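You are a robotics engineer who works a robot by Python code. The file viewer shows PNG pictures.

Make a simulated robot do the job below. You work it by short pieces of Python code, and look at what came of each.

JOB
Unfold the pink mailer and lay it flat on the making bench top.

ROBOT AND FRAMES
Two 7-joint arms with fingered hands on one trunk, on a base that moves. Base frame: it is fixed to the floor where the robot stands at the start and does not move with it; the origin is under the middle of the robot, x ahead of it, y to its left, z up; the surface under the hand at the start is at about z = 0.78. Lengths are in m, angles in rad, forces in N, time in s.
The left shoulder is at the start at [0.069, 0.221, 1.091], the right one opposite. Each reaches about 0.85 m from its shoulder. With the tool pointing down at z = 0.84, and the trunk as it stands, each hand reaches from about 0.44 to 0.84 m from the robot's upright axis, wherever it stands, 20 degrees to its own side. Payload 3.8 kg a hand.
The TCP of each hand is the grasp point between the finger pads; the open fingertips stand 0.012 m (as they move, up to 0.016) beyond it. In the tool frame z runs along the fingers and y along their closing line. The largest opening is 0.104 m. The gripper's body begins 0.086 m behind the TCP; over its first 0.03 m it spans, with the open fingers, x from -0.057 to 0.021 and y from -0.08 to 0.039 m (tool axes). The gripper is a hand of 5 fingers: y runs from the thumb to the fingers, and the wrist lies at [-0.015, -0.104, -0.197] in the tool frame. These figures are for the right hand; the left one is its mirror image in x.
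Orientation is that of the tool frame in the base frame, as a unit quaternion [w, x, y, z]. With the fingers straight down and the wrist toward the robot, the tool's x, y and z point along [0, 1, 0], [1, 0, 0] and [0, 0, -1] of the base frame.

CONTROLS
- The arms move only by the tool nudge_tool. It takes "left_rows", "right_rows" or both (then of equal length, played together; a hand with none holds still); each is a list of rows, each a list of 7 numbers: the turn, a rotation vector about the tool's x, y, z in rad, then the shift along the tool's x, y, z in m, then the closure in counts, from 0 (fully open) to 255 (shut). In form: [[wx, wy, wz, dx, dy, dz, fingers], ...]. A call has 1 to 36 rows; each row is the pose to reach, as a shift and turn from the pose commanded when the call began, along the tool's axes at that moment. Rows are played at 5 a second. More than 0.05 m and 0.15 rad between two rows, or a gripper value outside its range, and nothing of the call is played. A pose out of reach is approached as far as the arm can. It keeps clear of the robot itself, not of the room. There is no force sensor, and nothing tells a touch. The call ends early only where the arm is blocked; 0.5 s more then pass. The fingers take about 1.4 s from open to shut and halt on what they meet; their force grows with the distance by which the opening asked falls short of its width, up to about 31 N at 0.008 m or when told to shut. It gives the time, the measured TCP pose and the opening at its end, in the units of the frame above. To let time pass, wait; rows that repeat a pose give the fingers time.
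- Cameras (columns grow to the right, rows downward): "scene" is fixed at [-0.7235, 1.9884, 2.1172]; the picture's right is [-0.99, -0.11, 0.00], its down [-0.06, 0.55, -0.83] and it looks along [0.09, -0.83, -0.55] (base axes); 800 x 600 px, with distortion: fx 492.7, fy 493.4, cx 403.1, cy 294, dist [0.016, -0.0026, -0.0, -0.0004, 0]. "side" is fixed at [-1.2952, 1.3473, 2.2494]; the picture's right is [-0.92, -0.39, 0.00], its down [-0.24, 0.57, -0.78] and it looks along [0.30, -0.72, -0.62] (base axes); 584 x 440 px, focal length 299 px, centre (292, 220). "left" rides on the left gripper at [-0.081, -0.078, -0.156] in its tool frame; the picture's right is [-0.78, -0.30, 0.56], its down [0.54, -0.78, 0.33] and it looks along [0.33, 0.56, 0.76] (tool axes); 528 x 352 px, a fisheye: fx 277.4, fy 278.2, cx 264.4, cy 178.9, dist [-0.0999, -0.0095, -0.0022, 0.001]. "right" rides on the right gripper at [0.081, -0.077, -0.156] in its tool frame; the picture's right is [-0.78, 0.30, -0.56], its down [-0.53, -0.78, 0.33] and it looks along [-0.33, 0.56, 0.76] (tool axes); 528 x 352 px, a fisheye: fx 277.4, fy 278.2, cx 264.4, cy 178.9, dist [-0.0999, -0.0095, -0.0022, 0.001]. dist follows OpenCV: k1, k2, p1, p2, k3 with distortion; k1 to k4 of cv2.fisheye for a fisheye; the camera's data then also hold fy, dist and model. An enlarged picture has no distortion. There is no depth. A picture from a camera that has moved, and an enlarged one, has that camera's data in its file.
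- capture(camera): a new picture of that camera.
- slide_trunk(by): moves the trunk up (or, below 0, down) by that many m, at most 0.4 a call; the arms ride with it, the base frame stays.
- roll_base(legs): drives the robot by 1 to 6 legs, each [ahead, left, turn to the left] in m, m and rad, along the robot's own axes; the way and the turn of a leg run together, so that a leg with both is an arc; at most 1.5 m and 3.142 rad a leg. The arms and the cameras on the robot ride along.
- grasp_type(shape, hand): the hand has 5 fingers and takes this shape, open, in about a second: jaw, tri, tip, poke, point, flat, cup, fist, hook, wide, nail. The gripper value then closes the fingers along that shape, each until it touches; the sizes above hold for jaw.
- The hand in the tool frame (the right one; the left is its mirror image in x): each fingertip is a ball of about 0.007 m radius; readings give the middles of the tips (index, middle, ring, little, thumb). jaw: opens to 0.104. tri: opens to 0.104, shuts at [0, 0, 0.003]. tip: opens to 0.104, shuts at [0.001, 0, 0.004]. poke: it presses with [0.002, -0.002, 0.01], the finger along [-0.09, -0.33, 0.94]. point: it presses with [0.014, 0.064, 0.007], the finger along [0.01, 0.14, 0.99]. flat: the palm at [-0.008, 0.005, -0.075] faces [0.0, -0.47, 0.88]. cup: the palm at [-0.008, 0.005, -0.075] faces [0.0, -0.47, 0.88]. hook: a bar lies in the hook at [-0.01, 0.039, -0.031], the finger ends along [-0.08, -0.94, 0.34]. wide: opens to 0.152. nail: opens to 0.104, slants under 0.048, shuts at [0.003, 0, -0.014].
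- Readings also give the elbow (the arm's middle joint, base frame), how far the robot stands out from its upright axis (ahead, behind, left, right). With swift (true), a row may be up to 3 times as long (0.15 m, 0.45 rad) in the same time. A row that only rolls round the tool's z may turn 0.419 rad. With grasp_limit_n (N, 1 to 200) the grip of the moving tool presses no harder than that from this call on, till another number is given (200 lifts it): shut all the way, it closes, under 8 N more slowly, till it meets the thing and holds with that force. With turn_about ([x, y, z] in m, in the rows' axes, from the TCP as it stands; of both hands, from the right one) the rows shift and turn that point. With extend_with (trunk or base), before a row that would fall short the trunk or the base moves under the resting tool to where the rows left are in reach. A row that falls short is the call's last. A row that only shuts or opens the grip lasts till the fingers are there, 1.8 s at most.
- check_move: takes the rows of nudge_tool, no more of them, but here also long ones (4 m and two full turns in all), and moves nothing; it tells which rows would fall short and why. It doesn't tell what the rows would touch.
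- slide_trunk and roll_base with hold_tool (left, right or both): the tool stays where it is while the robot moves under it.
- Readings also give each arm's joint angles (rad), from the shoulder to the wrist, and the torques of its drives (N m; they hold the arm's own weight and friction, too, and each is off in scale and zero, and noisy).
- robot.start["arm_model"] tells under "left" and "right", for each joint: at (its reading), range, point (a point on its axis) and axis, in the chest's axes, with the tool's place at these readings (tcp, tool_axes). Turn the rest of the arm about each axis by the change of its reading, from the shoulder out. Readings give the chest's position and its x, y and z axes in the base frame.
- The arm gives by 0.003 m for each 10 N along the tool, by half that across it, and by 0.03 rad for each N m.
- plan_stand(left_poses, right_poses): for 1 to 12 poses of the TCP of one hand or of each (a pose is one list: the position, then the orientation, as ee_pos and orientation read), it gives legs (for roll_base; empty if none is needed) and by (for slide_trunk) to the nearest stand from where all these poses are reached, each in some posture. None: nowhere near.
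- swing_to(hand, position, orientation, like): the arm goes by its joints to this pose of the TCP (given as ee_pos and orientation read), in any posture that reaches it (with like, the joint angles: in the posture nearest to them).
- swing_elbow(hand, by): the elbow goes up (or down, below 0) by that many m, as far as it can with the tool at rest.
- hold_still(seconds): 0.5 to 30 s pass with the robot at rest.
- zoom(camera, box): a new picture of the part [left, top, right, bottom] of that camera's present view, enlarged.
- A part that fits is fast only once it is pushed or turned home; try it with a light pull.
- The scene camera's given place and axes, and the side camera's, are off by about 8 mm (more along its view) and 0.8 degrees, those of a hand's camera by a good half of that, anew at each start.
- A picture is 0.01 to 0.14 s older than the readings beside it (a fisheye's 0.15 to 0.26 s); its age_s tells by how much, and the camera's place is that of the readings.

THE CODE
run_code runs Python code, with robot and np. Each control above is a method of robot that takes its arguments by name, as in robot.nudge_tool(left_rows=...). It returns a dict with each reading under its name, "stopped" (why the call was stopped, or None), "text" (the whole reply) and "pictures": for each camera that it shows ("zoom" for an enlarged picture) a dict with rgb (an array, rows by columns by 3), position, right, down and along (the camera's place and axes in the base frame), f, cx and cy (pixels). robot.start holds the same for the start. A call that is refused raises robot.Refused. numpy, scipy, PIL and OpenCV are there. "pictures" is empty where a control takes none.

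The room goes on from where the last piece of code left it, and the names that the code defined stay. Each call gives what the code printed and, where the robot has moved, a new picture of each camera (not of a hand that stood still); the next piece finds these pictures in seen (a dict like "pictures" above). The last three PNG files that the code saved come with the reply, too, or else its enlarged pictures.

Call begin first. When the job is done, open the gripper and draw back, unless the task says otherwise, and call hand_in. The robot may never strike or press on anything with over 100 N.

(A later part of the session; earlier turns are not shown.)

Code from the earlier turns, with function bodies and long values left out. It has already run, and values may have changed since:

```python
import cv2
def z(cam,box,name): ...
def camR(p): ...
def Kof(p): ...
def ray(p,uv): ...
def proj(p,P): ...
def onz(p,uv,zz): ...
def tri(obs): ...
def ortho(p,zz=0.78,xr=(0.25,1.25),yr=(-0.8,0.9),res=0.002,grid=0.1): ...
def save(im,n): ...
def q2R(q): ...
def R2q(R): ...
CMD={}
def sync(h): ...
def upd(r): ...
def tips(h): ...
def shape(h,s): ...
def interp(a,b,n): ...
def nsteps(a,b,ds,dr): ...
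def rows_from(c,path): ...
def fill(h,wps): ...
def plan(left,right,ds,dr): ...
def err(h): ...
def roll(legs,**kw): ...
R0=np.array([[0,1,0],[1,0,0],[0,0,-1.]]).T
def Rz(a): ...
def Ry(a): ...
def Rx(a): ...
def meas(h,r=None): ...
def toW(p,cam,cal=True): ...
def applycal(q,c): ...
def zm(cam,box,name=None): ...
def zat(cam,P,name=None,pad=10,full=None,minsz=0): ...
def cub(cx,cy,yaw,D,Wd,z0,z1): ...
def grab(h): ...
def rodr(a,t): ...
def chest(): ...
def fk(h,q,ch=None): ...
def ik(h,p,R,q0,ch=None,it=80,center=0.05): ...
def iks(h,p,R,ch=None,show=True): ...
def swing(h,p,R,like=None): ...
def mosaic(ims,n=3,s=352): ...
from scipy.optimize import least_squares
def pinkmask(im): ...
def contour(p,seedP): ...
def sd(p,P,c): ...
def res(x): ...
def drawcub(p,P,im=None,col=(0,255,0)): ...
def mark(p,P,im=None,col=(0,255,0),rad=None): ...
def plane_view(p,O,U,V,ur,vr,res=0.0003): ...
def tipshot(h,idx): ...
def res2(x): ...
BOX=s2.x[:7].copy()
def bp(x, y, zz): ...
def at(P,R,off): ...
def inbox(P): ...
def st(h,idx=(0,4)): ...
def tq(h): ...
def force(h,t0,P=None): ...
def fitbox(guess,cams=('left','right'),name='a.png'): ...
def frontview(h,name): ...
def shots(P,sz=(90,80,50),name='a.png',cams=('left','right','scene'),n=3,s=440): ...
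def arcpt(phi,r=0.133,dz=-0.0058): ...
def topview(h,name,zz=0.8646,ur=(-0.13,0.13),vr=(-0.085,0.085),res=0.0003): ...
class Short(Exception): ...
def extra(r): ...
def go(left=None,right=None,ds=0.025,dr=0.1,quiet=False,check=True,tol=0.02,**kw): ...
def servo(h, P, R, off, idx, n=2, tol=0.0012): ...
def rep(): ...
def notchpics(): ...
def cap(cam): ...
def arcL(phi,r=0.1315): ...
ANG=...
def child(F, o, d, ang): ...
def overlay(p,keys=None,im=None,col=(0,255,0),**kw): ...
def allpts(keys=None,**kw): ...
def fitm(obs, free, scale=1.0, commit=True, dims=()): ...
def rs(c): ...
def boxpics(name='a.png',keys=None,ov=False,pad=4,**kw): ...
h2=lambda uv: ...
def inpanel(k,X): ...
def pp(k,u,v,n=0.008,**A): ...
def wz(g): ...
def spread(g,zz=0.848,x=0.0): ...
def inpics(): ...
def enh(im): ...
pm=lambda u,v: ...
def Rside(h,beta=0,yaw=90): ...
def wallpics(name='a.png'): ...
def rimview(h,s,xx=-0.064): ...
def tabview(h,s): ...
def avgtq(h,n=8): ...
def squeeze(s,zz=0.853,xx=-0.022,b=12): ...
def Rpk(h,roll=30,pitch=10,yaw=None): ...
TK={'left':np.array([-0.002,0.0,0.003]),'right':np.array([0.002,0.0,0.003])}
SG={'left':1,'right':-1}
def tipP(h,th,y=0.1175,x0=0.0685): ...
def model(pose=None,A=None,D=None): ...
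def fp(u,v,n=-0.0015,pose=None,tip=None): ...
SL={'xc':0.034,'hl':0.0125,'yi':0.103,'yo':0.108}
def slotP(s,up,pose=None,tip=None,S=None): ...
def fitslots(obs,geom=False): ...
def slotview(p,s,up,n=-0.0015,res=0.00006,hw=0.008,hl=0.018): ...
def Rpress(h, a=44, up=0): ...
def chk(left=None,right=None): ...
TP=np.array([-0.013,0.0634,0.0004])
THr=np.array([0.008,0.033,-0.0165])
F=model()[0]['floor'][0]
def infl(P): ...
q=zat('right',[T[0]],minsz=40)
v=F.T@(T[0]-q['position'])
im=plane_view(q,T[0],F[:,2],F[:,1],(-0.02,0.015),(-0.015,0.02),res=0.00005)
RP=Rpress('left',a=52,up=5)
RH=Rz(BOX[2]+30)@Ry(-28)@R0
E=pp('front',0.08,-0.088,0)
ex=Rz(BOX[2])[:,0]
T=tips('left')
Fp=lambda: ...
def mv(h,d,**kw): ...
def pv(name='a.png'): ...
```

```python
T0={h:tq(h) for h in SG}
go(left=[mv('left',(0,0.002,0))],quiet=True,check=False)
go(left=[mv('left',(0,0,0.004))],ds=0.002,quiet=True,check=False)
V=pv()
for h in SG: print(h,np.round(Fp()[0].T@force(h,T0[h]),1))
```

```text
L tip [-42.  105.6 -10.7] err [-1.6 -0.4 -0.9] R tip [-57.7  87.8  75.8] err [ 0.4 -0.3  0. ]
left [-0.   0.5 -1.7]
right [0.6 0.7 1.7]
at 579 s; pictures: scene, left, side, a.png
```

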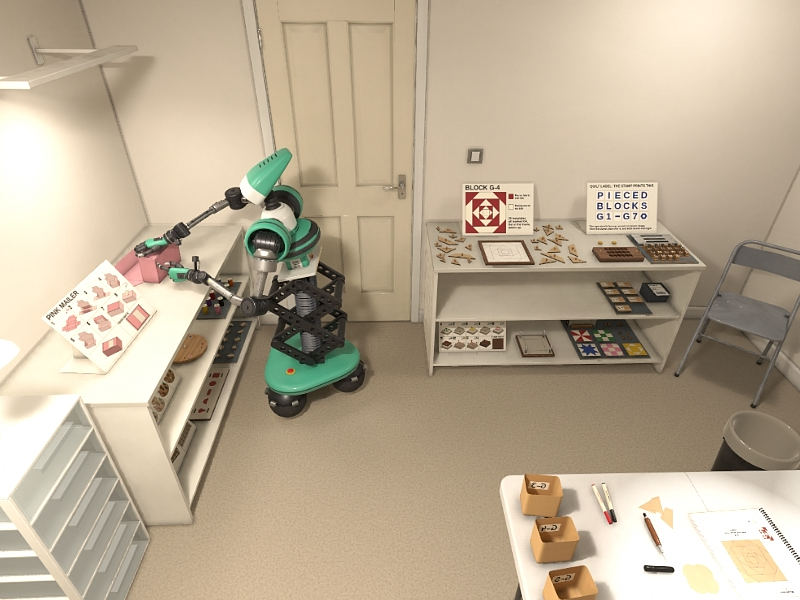

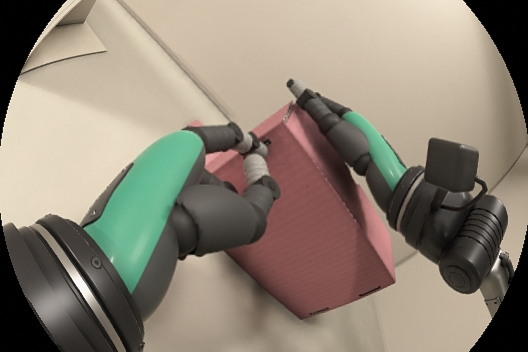

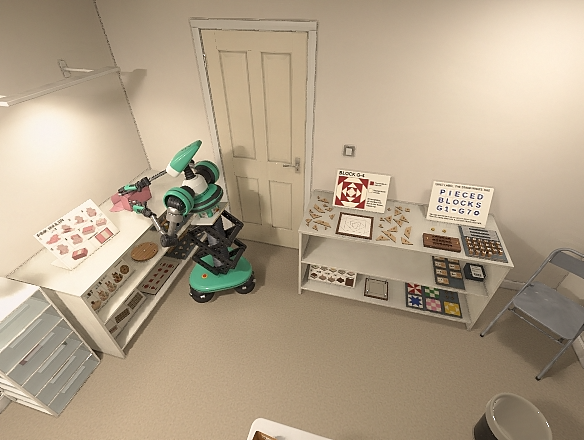

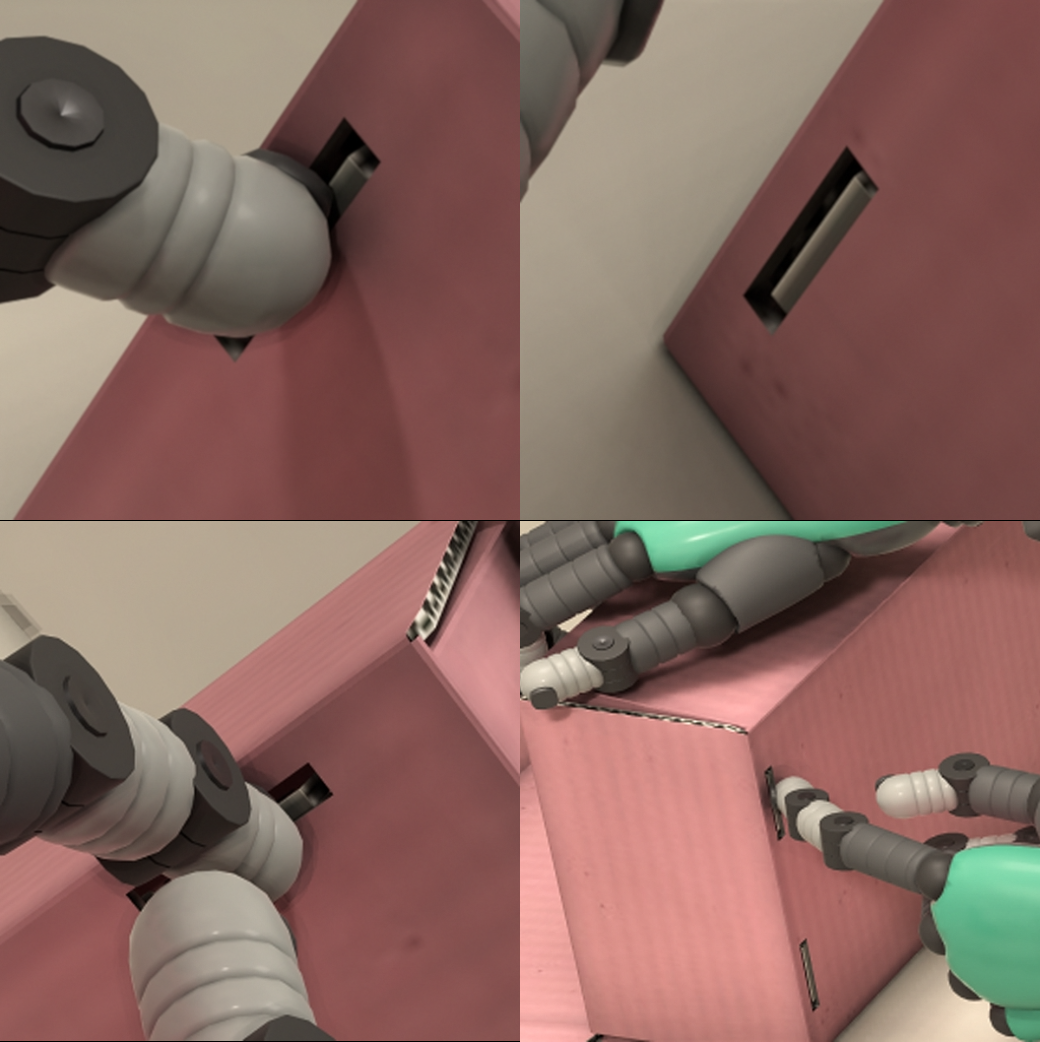

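```python
def lowv():
    fr=cap('right'); return zat('right',slotP(1,0),full=fr,minsz=30,pad=4)['rgb']
ims=[lowv()]
for k in range(2):
    go(left=[mv('left',(0,0,0.004))],right=[mv('right',(0,0,-0.002))],ds=0.002,quiet=True,check=False)
    ims.append(lowv())
    for h in SG: print(h,np.round(Fp()[0].T@force(h,T0[h]),1))
V=pv(); save(mosaic(ims,3,440),'b.png')
```

```text
left [ 0.4  1.1 -4.1]
right [-0.8 -1.1  2.6]
left [ 2.3  0.6 -5.5]
right [-1.8 -1.4  7.5]
L tip [-40.5 105.8  -4.8] err [-0.7  0.2 -2.3] R tip [-61.2  85.5  74.8] err [-2.2 -2.9  1.7]
at 582 s; pictures: scene, left, side, a.png, b.png
```

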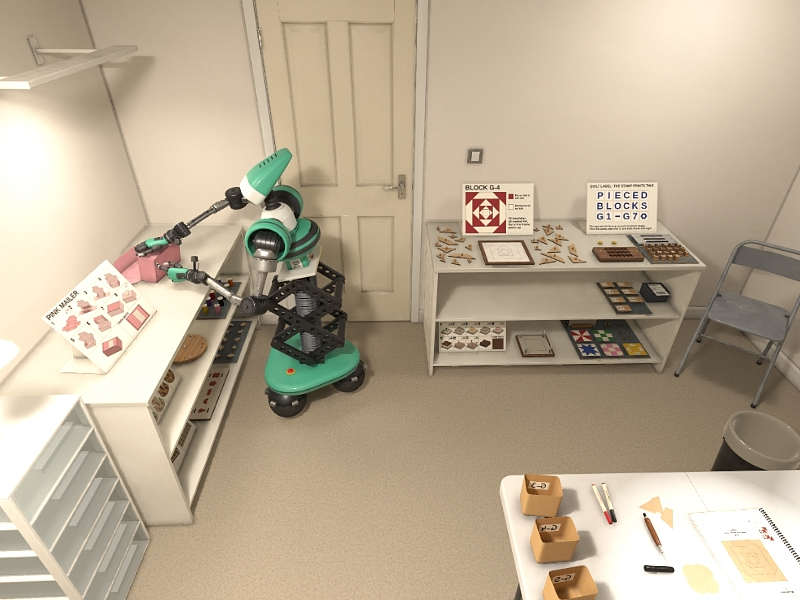

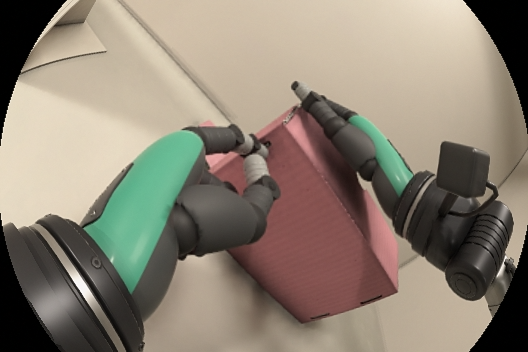

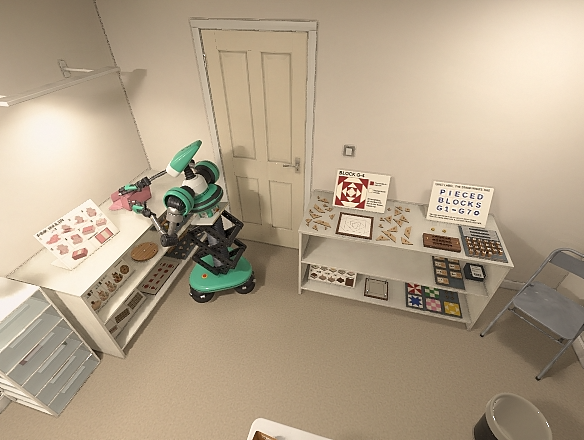

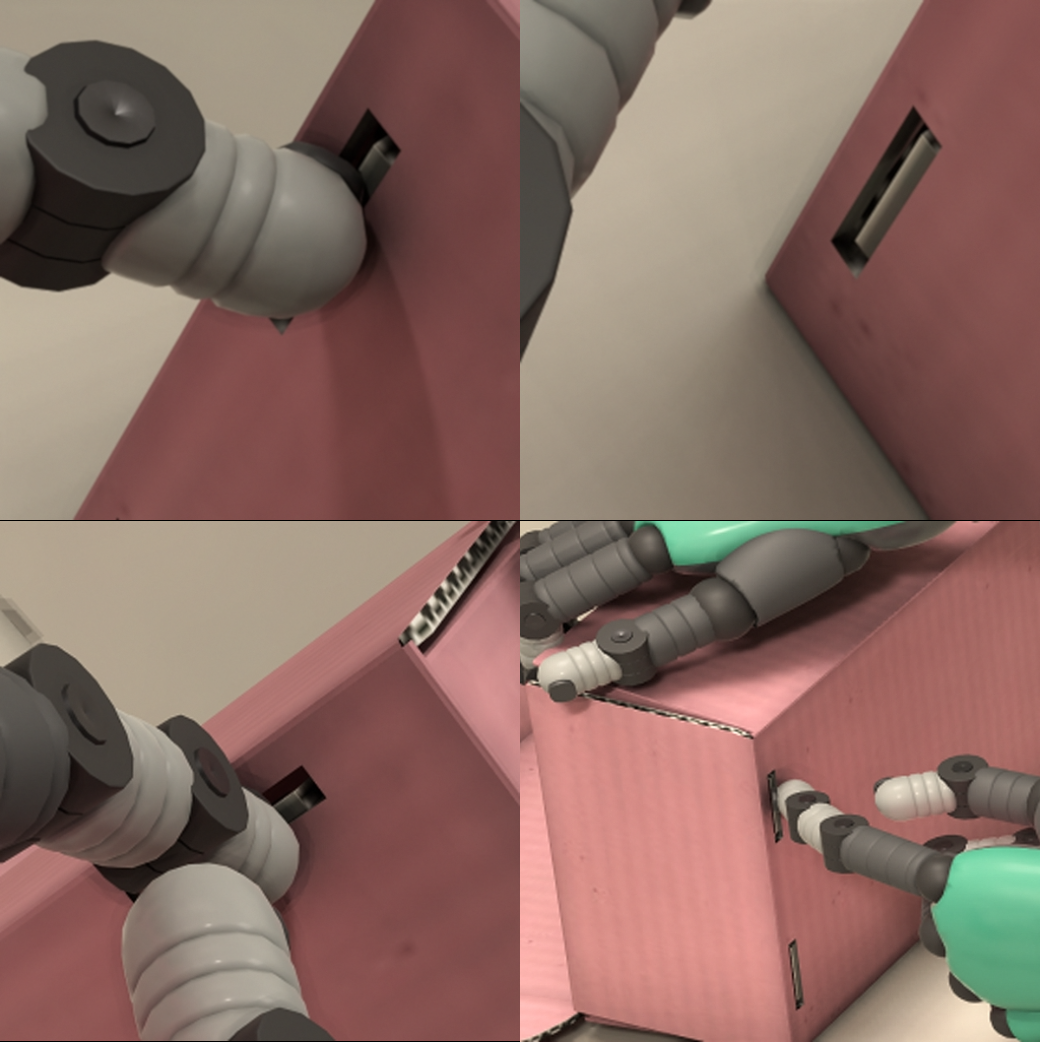

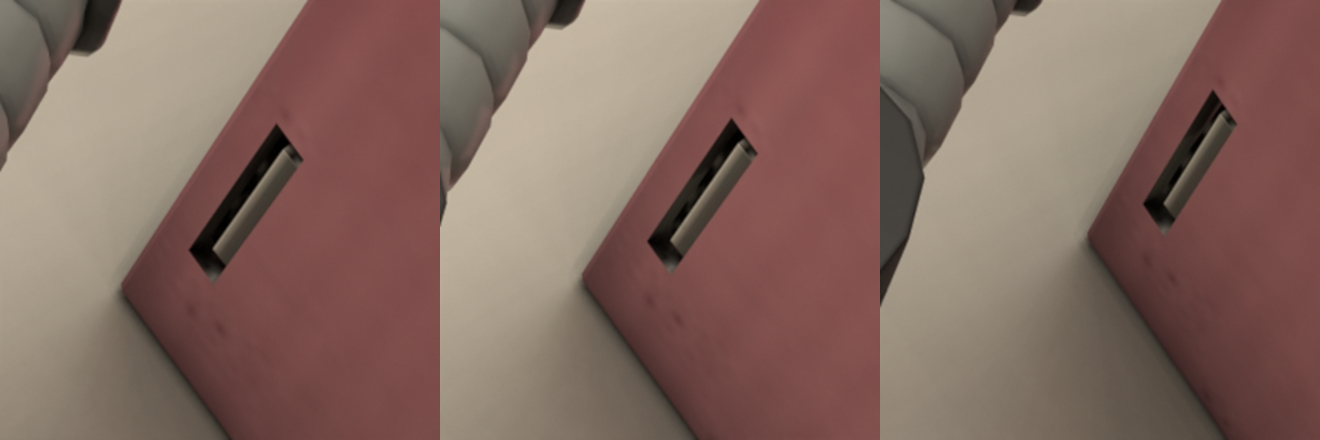

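```python
T=tips('left')
qa=zat('right',[T[0]+[0,0,0.002]],'a.png',pad=8,minsz=64)
qb=zat('left',[T[0]+[0.004,0,0.002]],'b.png',pad=8,minsz=40)
qc=zat('scene',[T[0]+[0.004,0,0.0]],'c.png',pad=2,minsz=10)
print(qa['f'],qb['f'],qc['f'],qc['rgb'].shape)
```

```text
1850.1 1969.7 7794.1 (602, 800, 3)
at 582 s; pictures: a.png, b.png, c.png
```

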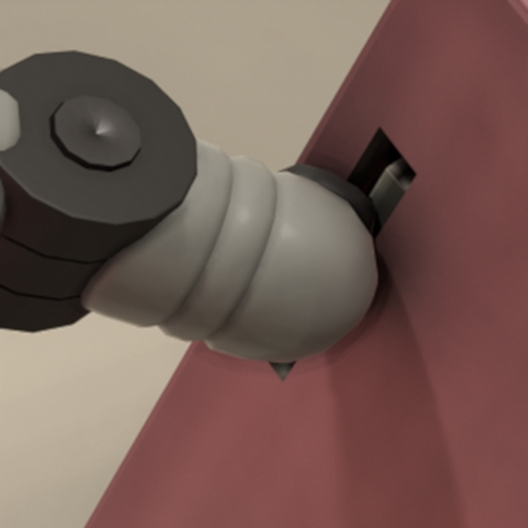

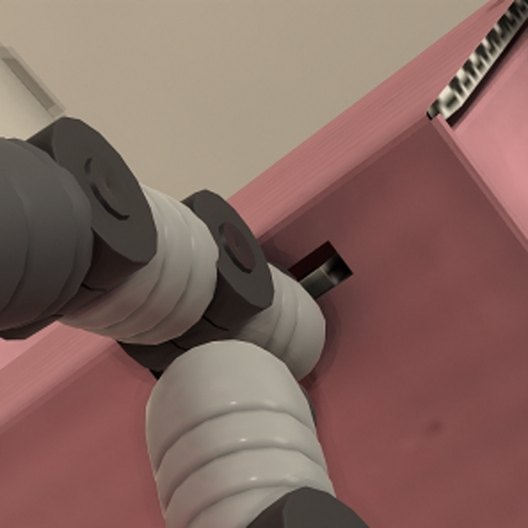

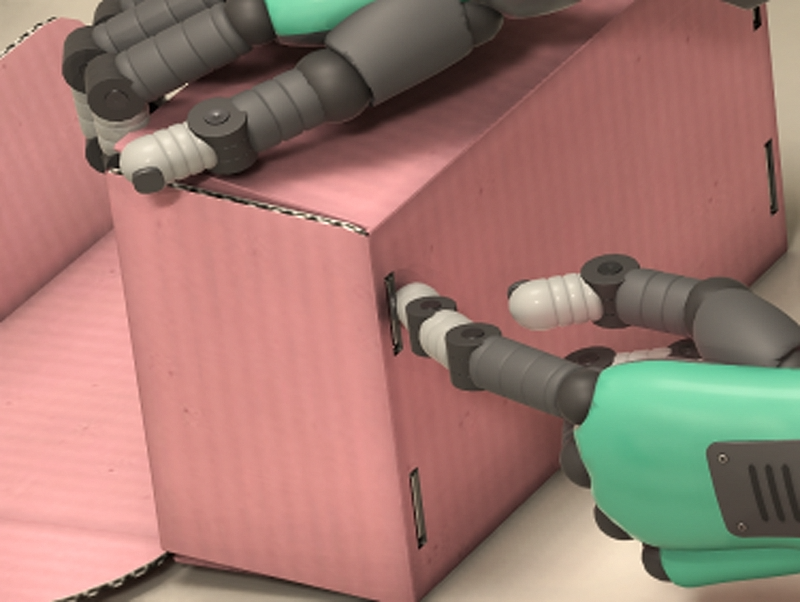

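```python
save(cv2.resize(qc['rgb'][260:370,365:465],None,fx=7,fy=7,interpolation=cv2.INTER_CUBIC),'a.png')
g=lambda im,ga=0.55:(255*(im/255.)**ga).astype(np.uint8)
save(g(cv2.resize(qa['rgb'][110:300,260:450],None,fx=4,fy=4,interpolation=cv2.INTER_CUBIC)),'b.png')
# pose from scene corners
def fitpts(obs):
    def r(x): return np.concatenate([proj(p,fp(*P,pose=x[:3],tip=x[3]))[0]-np.array(uv) for p,P,uv in obs])
    so=least_squares(r,np.r_[BOX[:3],ANG['tip']],x_scale=[.001,.001,.3,.3]); BOX[:3]=so.x[:3]; ANG['tip']=so.x[3]; print(so.x,np.round(so.fun,1))
u0,u1=SL['xc']-SL['hl'],SL['xc']+SL['hl']; yi,yo=SL['yi'],SL['yo']
fitpts([(qc,(-u1,yo),(386,276)),(qc,(-u0,yo),(394,354)),(qc,(u0,yo),(409,471)),(qc,(u1,yo),(418,548)),(qc,(u0,-yo),(771,140)),(qc,(u1,-yo),(778,210))])
```

```text
[  0.622   -0.1355 -10.3939  79.8185] [-1.7  4.   0.3  3.2  0.2  0.9  0.9 -1.5  0.3 -4.6  0.  -2.9]
at 582 s; pictures: a.png, b.png
```

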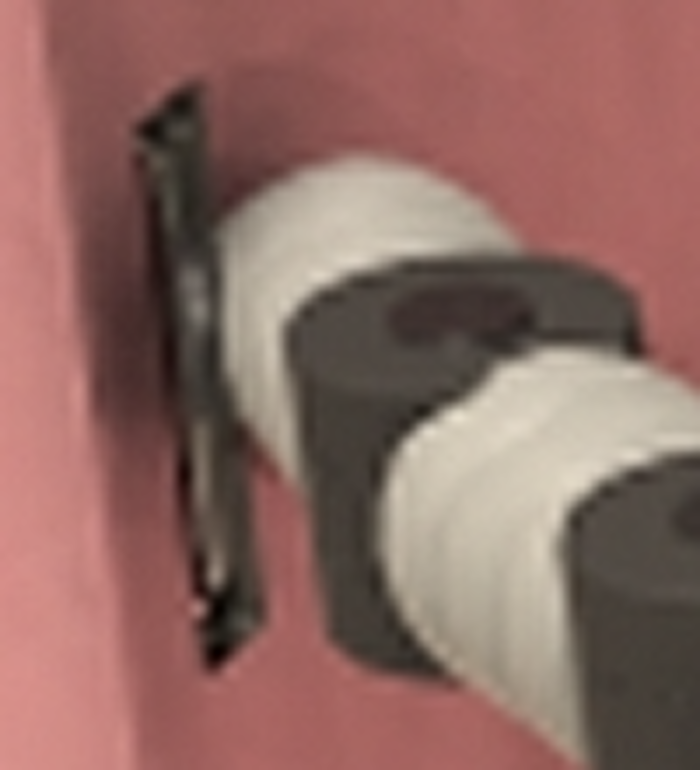

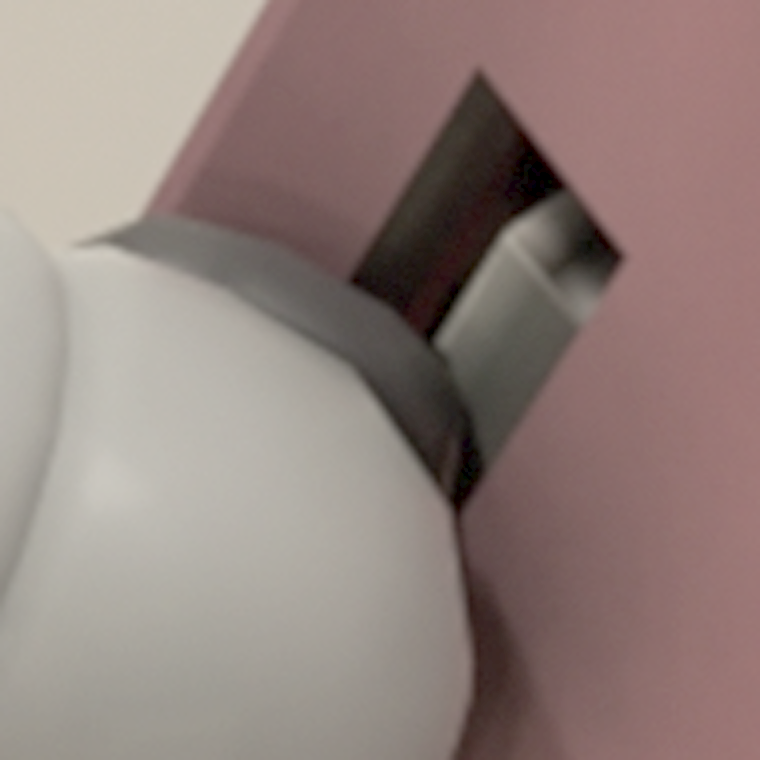

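```python
def localtri(views):
    # views: (pic, [(floor uv, px)...], ball centre px)
    A=[];b=[]
    for p,refs,c in views:
        off=np.mean([proj(p,fp(*P))[0]-np.array(uv) for P,uv in refs],0); print('off',np.round([proj(p,fp(*P))[0]-np.array(uv) for P,uv in refs],1).tolist())
        u,v=np.array(c)+off
        d=np.array(p['along'])+np.array(p['right'])*(u-p['cx'])/p['f']+np.array(p['down'])*(v-p['cy'])/p['f']; d/=np.linalg.norm(d)
        M=np.eye(3)-np.outer(d,d); A.append(M); b.append(M@p['position'])
        print('  r px',p['f']*0.007/np.linalg.norm(fp(-0.04,0.105,-0.009)-p['position']),'ray',np.round(Fp()[0].T@d,2))
    X=np.linalg.lstsq(np.vstack(A),np.concatenate(b),rcond=None)[0]
    print('res',[round(1000*np.linalg.norm(M@X-bb),2) for M,bb in zip(A,b)]); return infl(X)
print(localtri([(qa,[((-u1,yo),(379.8,127)),((-u1,yi),(416.5,174.5)),((-u0,yi),(283,381))],(284,268)),
 (qb,[((-u1,yo),(330,240)),((-u1,yi),(353,274))],(268,331)),
 (qc,[((-u1,yo),(384.3,278.3)),((-u1,yi),(393.3,271.3)),((-u0,yo),(395,356)),((-u0,yi),(403,349))],(415,301))]))
```

```text
off [[17.1, 41.4], [17.2, 39.6], [20.1, 34.5]]
  r px 87.65188872321191 ray [0.78 0.31 0.55]
off [[-14.6, -9.5], [-13.4, -11.3]]
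  r px 61.275875933351536 ray [ 0.45 -0.1   0.89]
off [[0.0, 1.7], [-0.5, 1.3], [-0.7, 1.2], [-0.3, 0.6]]
  r px 20.286086331419828 ray [ 0.55 -0.7   0.47]
res [np.float64(0.27), np.float64(0.5), np.float64(0.69)]
[-41.1 104.9  -8.7]
at 582 s; pictures: none, as the robot has not moved
```

```python
go(left=[mv('left',(0,0,-0.008))],right=[mv('right',(0,0,0.003))],ds=0.002,quiet=True,check=False)
go(left=[mv('left',(0,0,-0.006)),mv('left',(-0.002,-0.008,-0.006))],ds=0.003,quiet=True,check=False)
V=pv('c.png')
T0={h:tq(h) for h in SG}
go(left=[mv('left',(0,0,0.010))],ds=0.002,quiet=True,check=False)
for h in SG: print(h,np.round(Fp()[0].T@force(h,T0[h]),1))
T=tips('left'); print(infl(T[0]))
qa=zat('right',[T[0]+[0,0,0.002]],pad=8,minsz=64)
qb=zat('left',[T[0]+[0.004,0,0.002]],pad=8,minsz=40)
qc=zat('scene',[T[0]+[0.004,0,0.0]],pad=2,minsz=10)
save(np.hstack([qa['rgb'],qb['rgb']]),'a.png')
save(cv2.resize(qc['rgb'][250:370,345:465],None,fx=6,fy=6,interpolation=cv2.INTER_CUBIC),'b.png')
```

```text
L tip [-47.6  99.  -22. ] err [-1.7 -0.7  0. ] R tip [-52.4  92.7  71.3] err [ 2.  -1.5 -0.2]
left [-0.8  1.8 -5.9]
right [-1.3 -1.3  1. ]
[-48.   98.6 -13.8]
at 587 s; pictures: scene, left, side, c.png, a.png, b.png
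```

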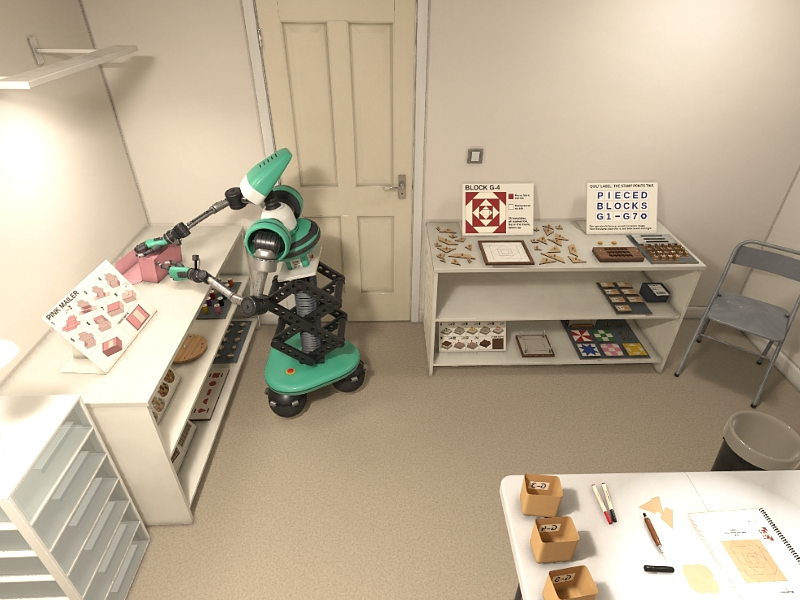

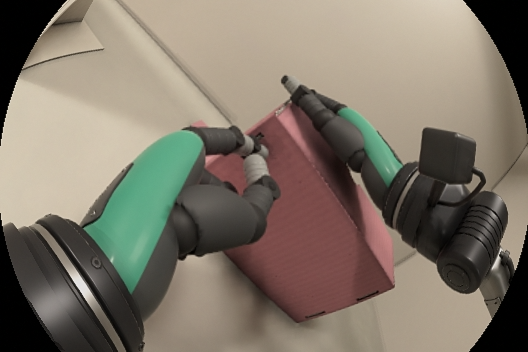

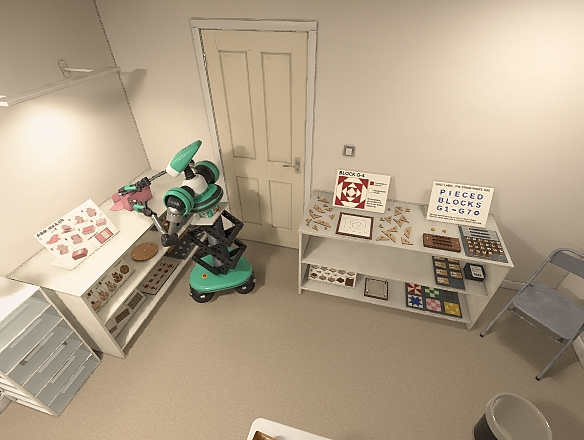

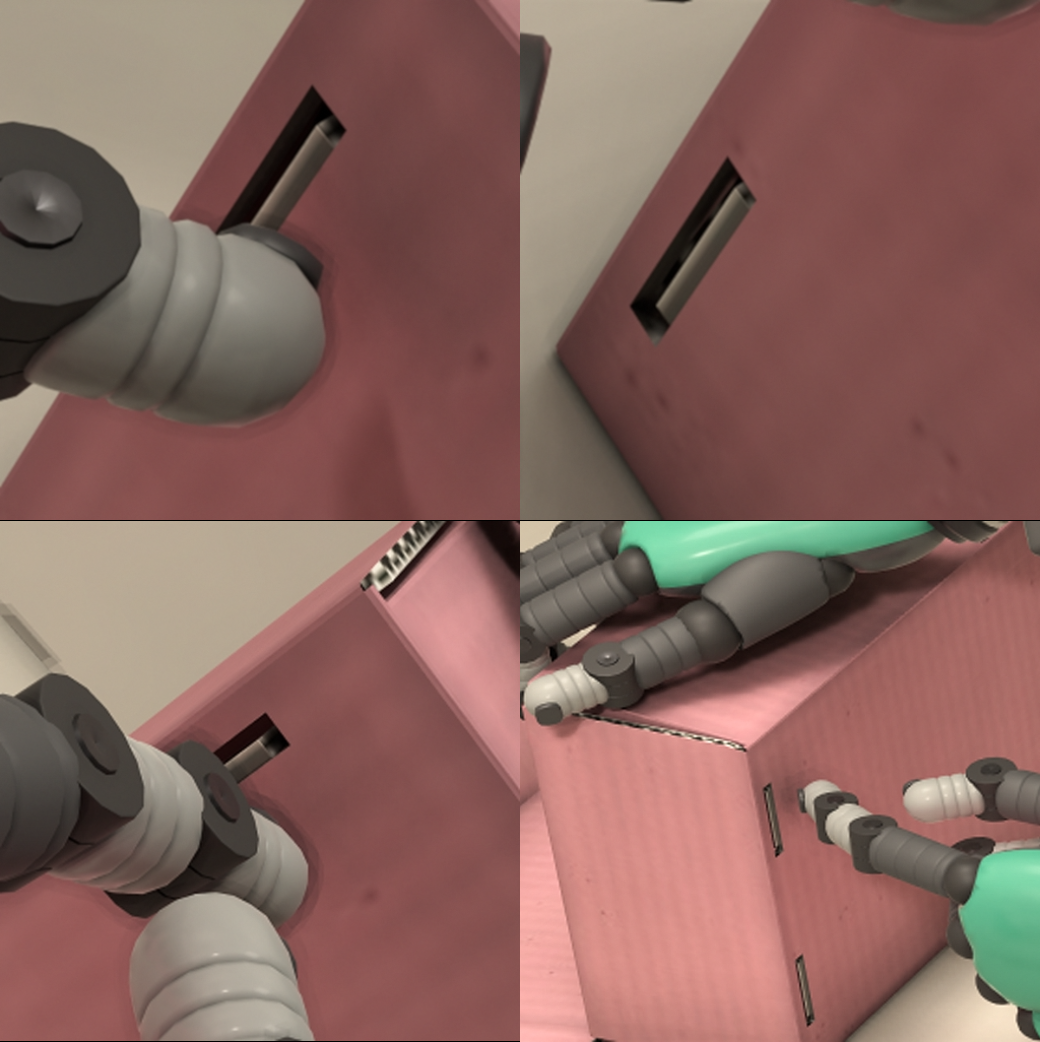

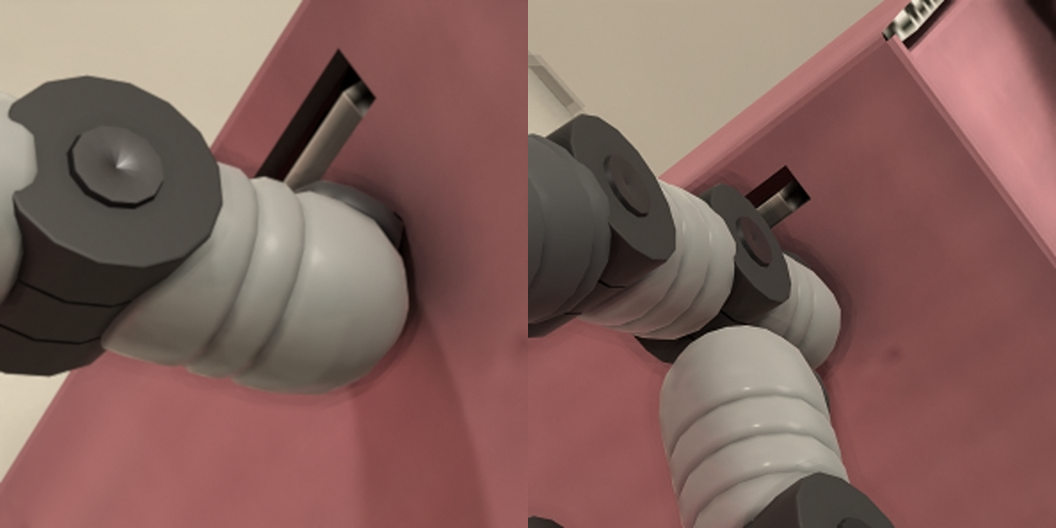

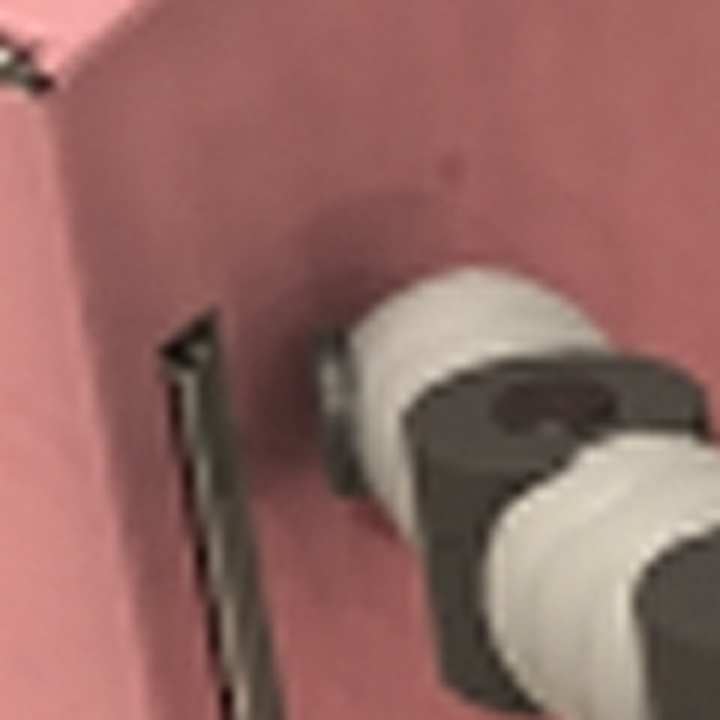

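```python
keep=(BOX.copy(),ANG['tip']); 
print(localtri([(qa,[((-u1,yo),(338.5,49)),((-u1,yi),(376,98))],(316,300)),
 (qb,[((-u1,yo),(255,165)),((-u1,yi),(283,200))],(255,324)),
 (qc,[((-u1,yo),(371.7,308.7)),((-u1,yi),(381.2,301.7))],(422.7,313.6))]))
save(g(cv2.resize(qa['rgb'][150:340,280:470],None,fx=4,fy=4,interpolation=cv2.INTER_CUBIC)),'b.png')
```

```text
off [[1.8, 40.7], [2.3, 39.5]]
  r px 91.29228567560577 ray [0.79 0.26 0.56]
off [[-11.4, 11.4], [-15.0, 8.5]]
  r px 60.71275622357519 ray [ 0.45 -0.12  0.88]
off [[-2.8, 3.3], [-3.8, 2.9]]
  r px 20.286086331419828 ray [ 0.55 -0.7   0.46]
res [np.float64(0.34), np.float64(0.33), np.float64(0.57)]
[-41.9  94.8  -9.4]
at 587 s; pictures: b.png
```

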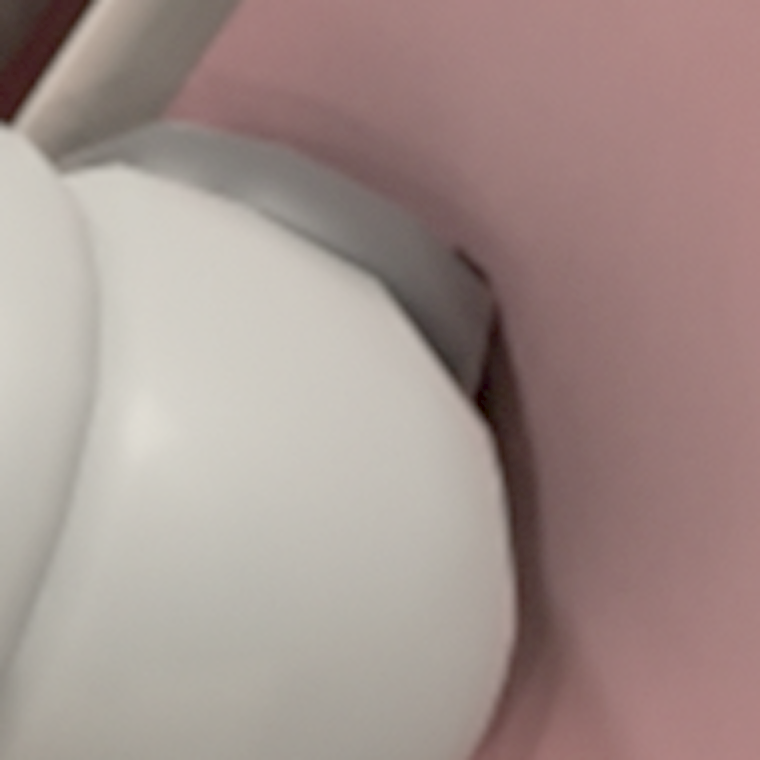

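```python
go(left=[mv('left',(0,0,-0.006)),mv('left',(-0.001,0.0105,-0.006))],ds=0.003,quiet=True,check=False)
T0={h:tq(h) for h in SG}
go(left=[mv('left',(0,0,0.007))],ds=0.002,quiet=True,check=False)
V=pv()
```

```text
L tip [-47.4 110.6 -13.8] err [-1.7  0.4 -2.5] R tip [-53.2  91.8  71.7] err [ 1.3 -1.7  0.4]
at 590 s; pictures: scene, left, side, a.png
```

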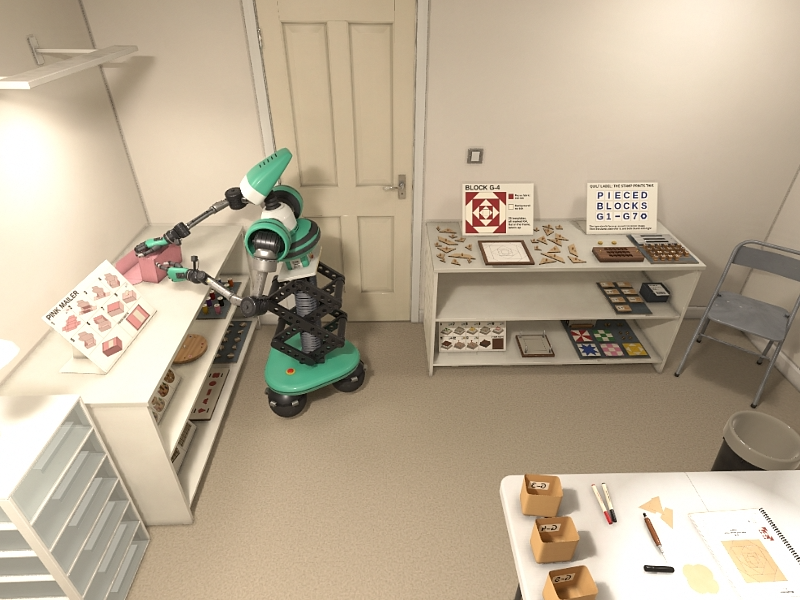

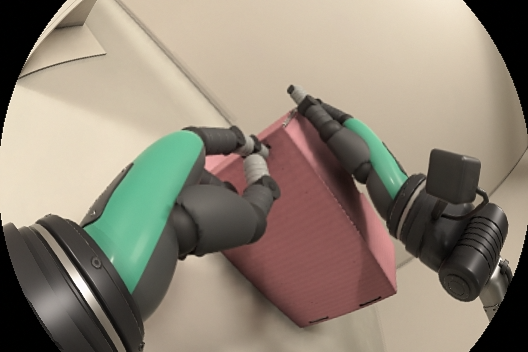

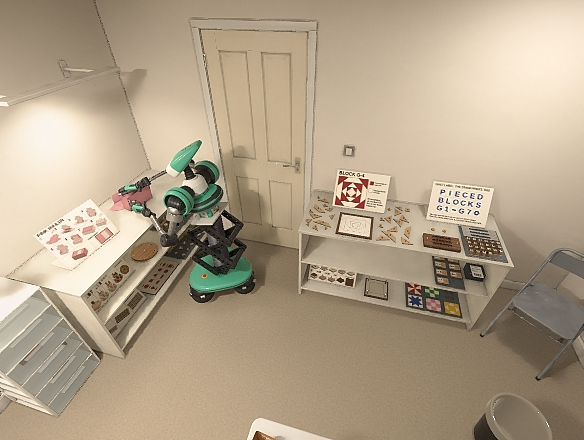

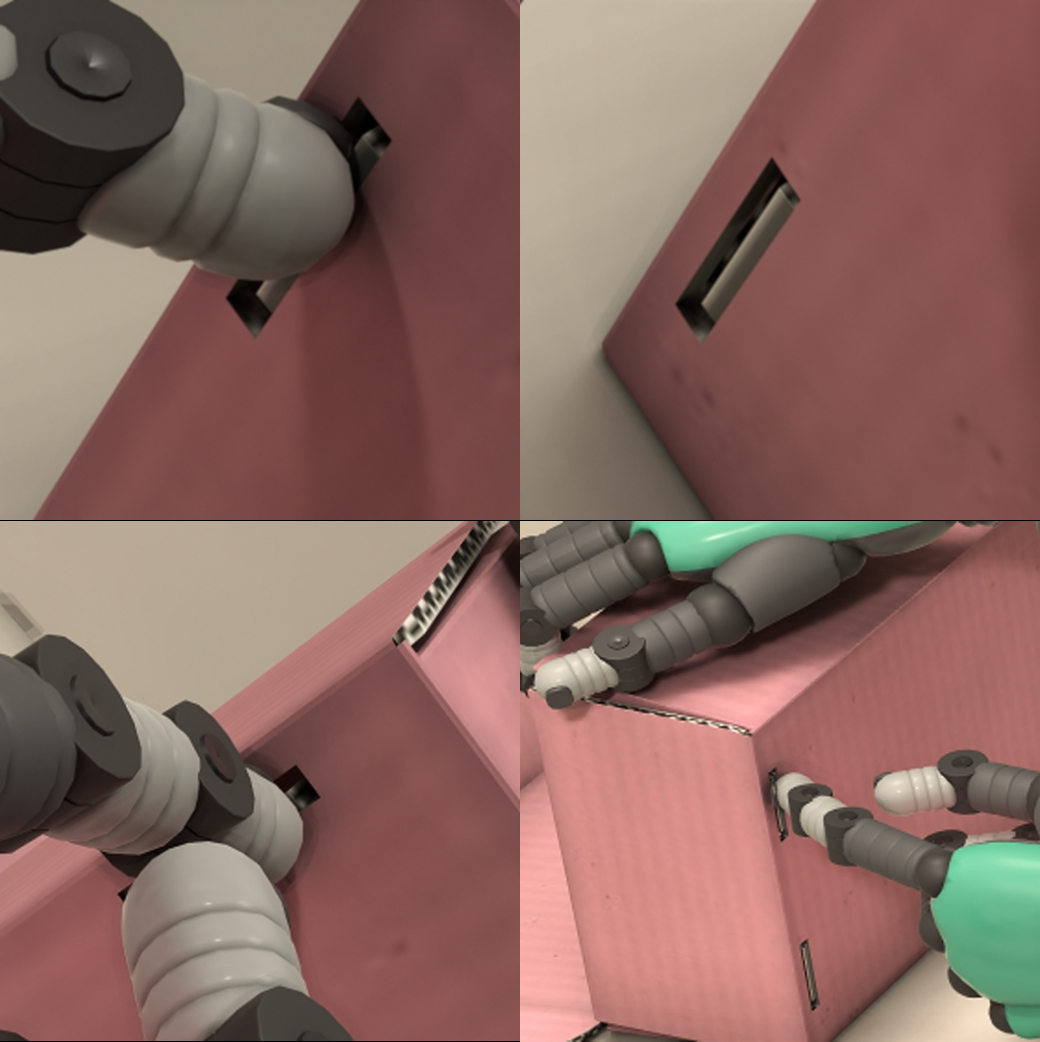

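```python
dl=np.array([-0.25,-0.15,0.96])
def lowv():
    fr=cap('right'); return g(zat('right',slotP(1,0),full=fr,minsz=30,pad=4)['rgb'],0.7)
ims=[lowv()]
for k in range(2):
    go(left=[mv('left',dl*0.004)],right=[mv('right',-dl*0.004)],ds=0.002,quiet=True,check=False)
    ims.append(lowv())
    for h in SG: print(h,np.round(Fp()[0].T@force(h,T0[h]),1))
V=pv(); save(mosaic(ims,3,440),'b.png')
```

```text
left [ -0.1   4.3 -11.3]
right [-1.3 -1.8  6.9]
left [  4.7   4.2 -10.9]
right [-3.1 -1.2 11.4]
L tip [-44.4 108.7  -9.1] err [ 3.   0.7 -4.2] R tip [-54.5  92.7  67.9] err [-1.8 -2.   3.4]
at 593 s; pictures: scene, right, left, side, a.png, b.png
```

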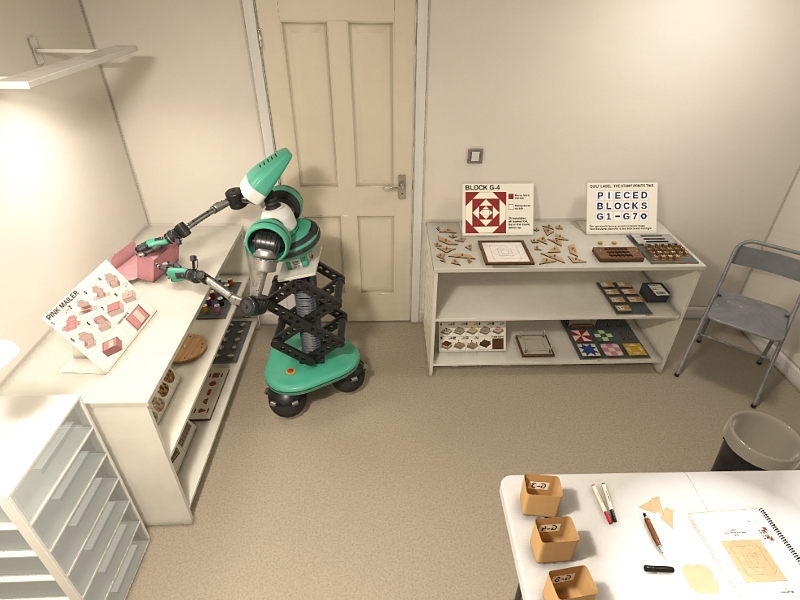

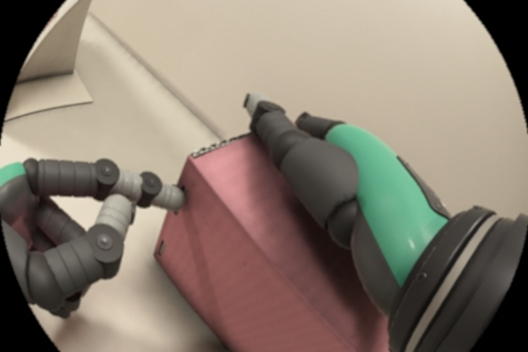

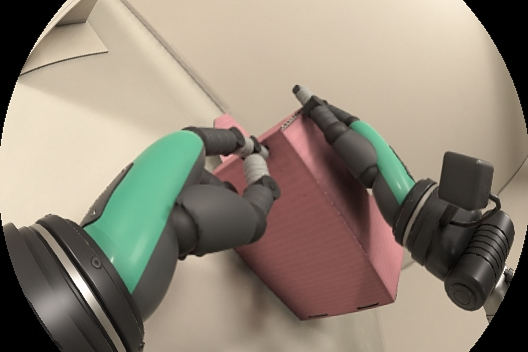

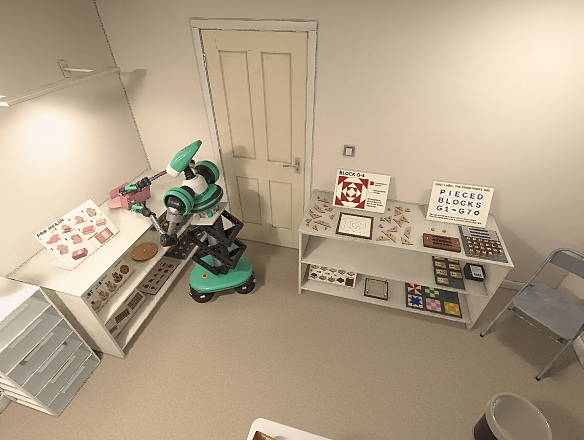

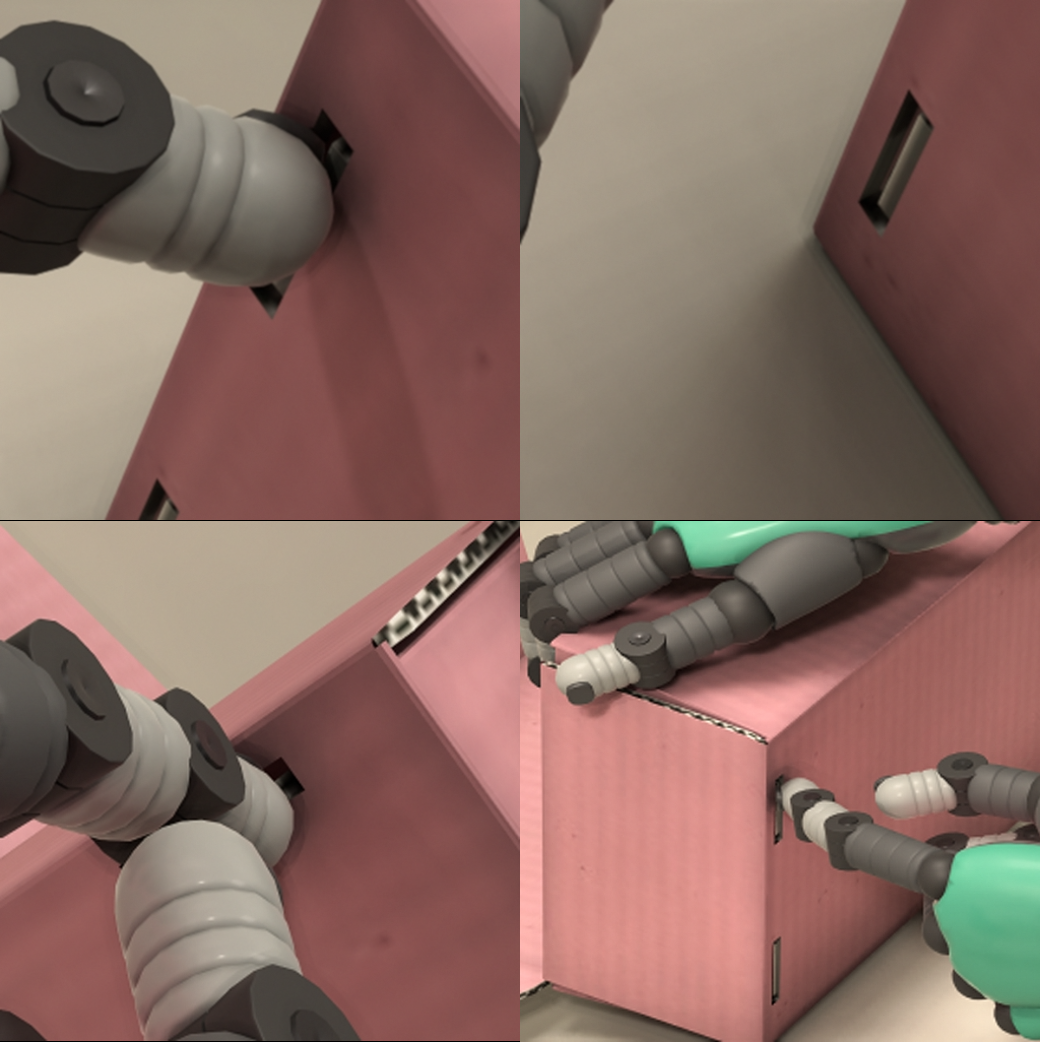

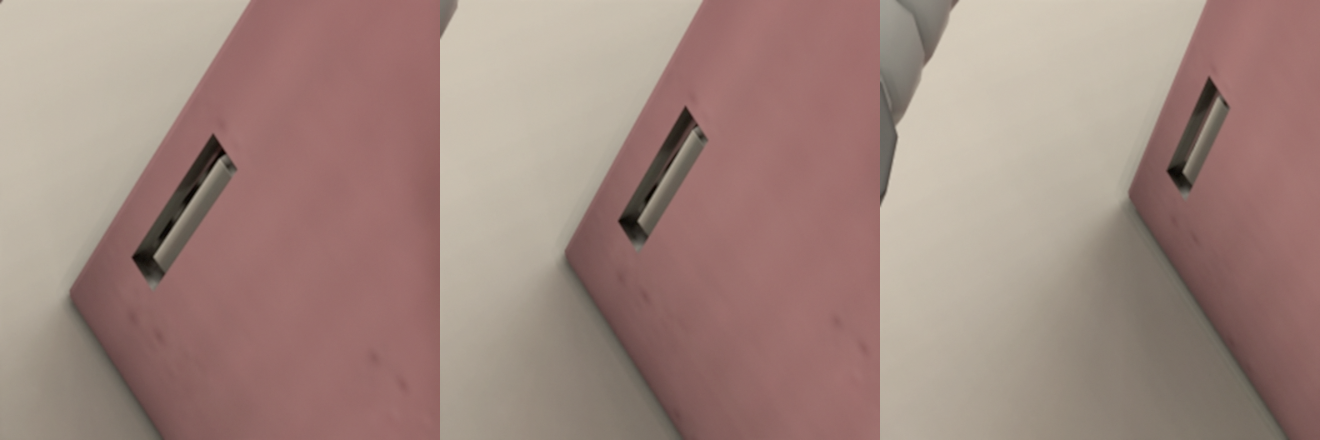

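```python
go(left=[mv('left',-dl*0.010)],right=[mv('right',dl*0.008)],ds=0.002,quiet=True,check=False)
go(left=[mv('left',(0,0,-0.012))],right=[mv('right',(0,0,0.006))],ds=0.002,quiet=True,check=False)
p,R=CMD['right'][:2]; ex=Rz(BOX[2])[:,0]
go(left=[mv('left',(0,0.01,-0.04))],right=[(p+ex*0.016,R)],ds=0.01,quiet=True,check=False)
p,R=CMD['right'][:2]
go(right=[(p+[0.003,0,0.06],R)],ds=0.015,quiet=True)
go(right=[at([0.62,-0.30,0.98],Rpk('right'),TK['right'])],left=[at([0.60,0.03,0.93],Rpk('left'),TK['left'])])
for h in SG: shape(h,'jaw'); shape(h,'poke')
ANG['tip']=84.5; BOX[:3]=[0.616,-0.135,-8]
qc=zat('scene',allpts(),'a.png',pad=6)
ql=zat('left',np.vstack([slotP(1,1),slotP(1,0)]),pad=12,minsz=90); qr=zat('right',np.vstack([slotP(-1,1),slotP(-1,0)]),pad=12,minsz=90)
save(np.hstack([ql['rgb'],qr['rgb']]),'b.png'); print(ql['rgb'].shape,qr['rgb'].shape)
```

```text
left p [0.5985 0.0329 0.9336] err [-1.6 -0.4  2. ] [ 0.1  0.1 -0.2] w 0.0961
right p [ 0.6176 -0.3012  0.9814] err [-1.3  1.9 -0.2] [ 0.2  0.1 -0.1] w 0.0402
(528, 528, 3) (528, 528, 3)
at 608 s; pictures: scene, right, left, side, a.png, b.png
```

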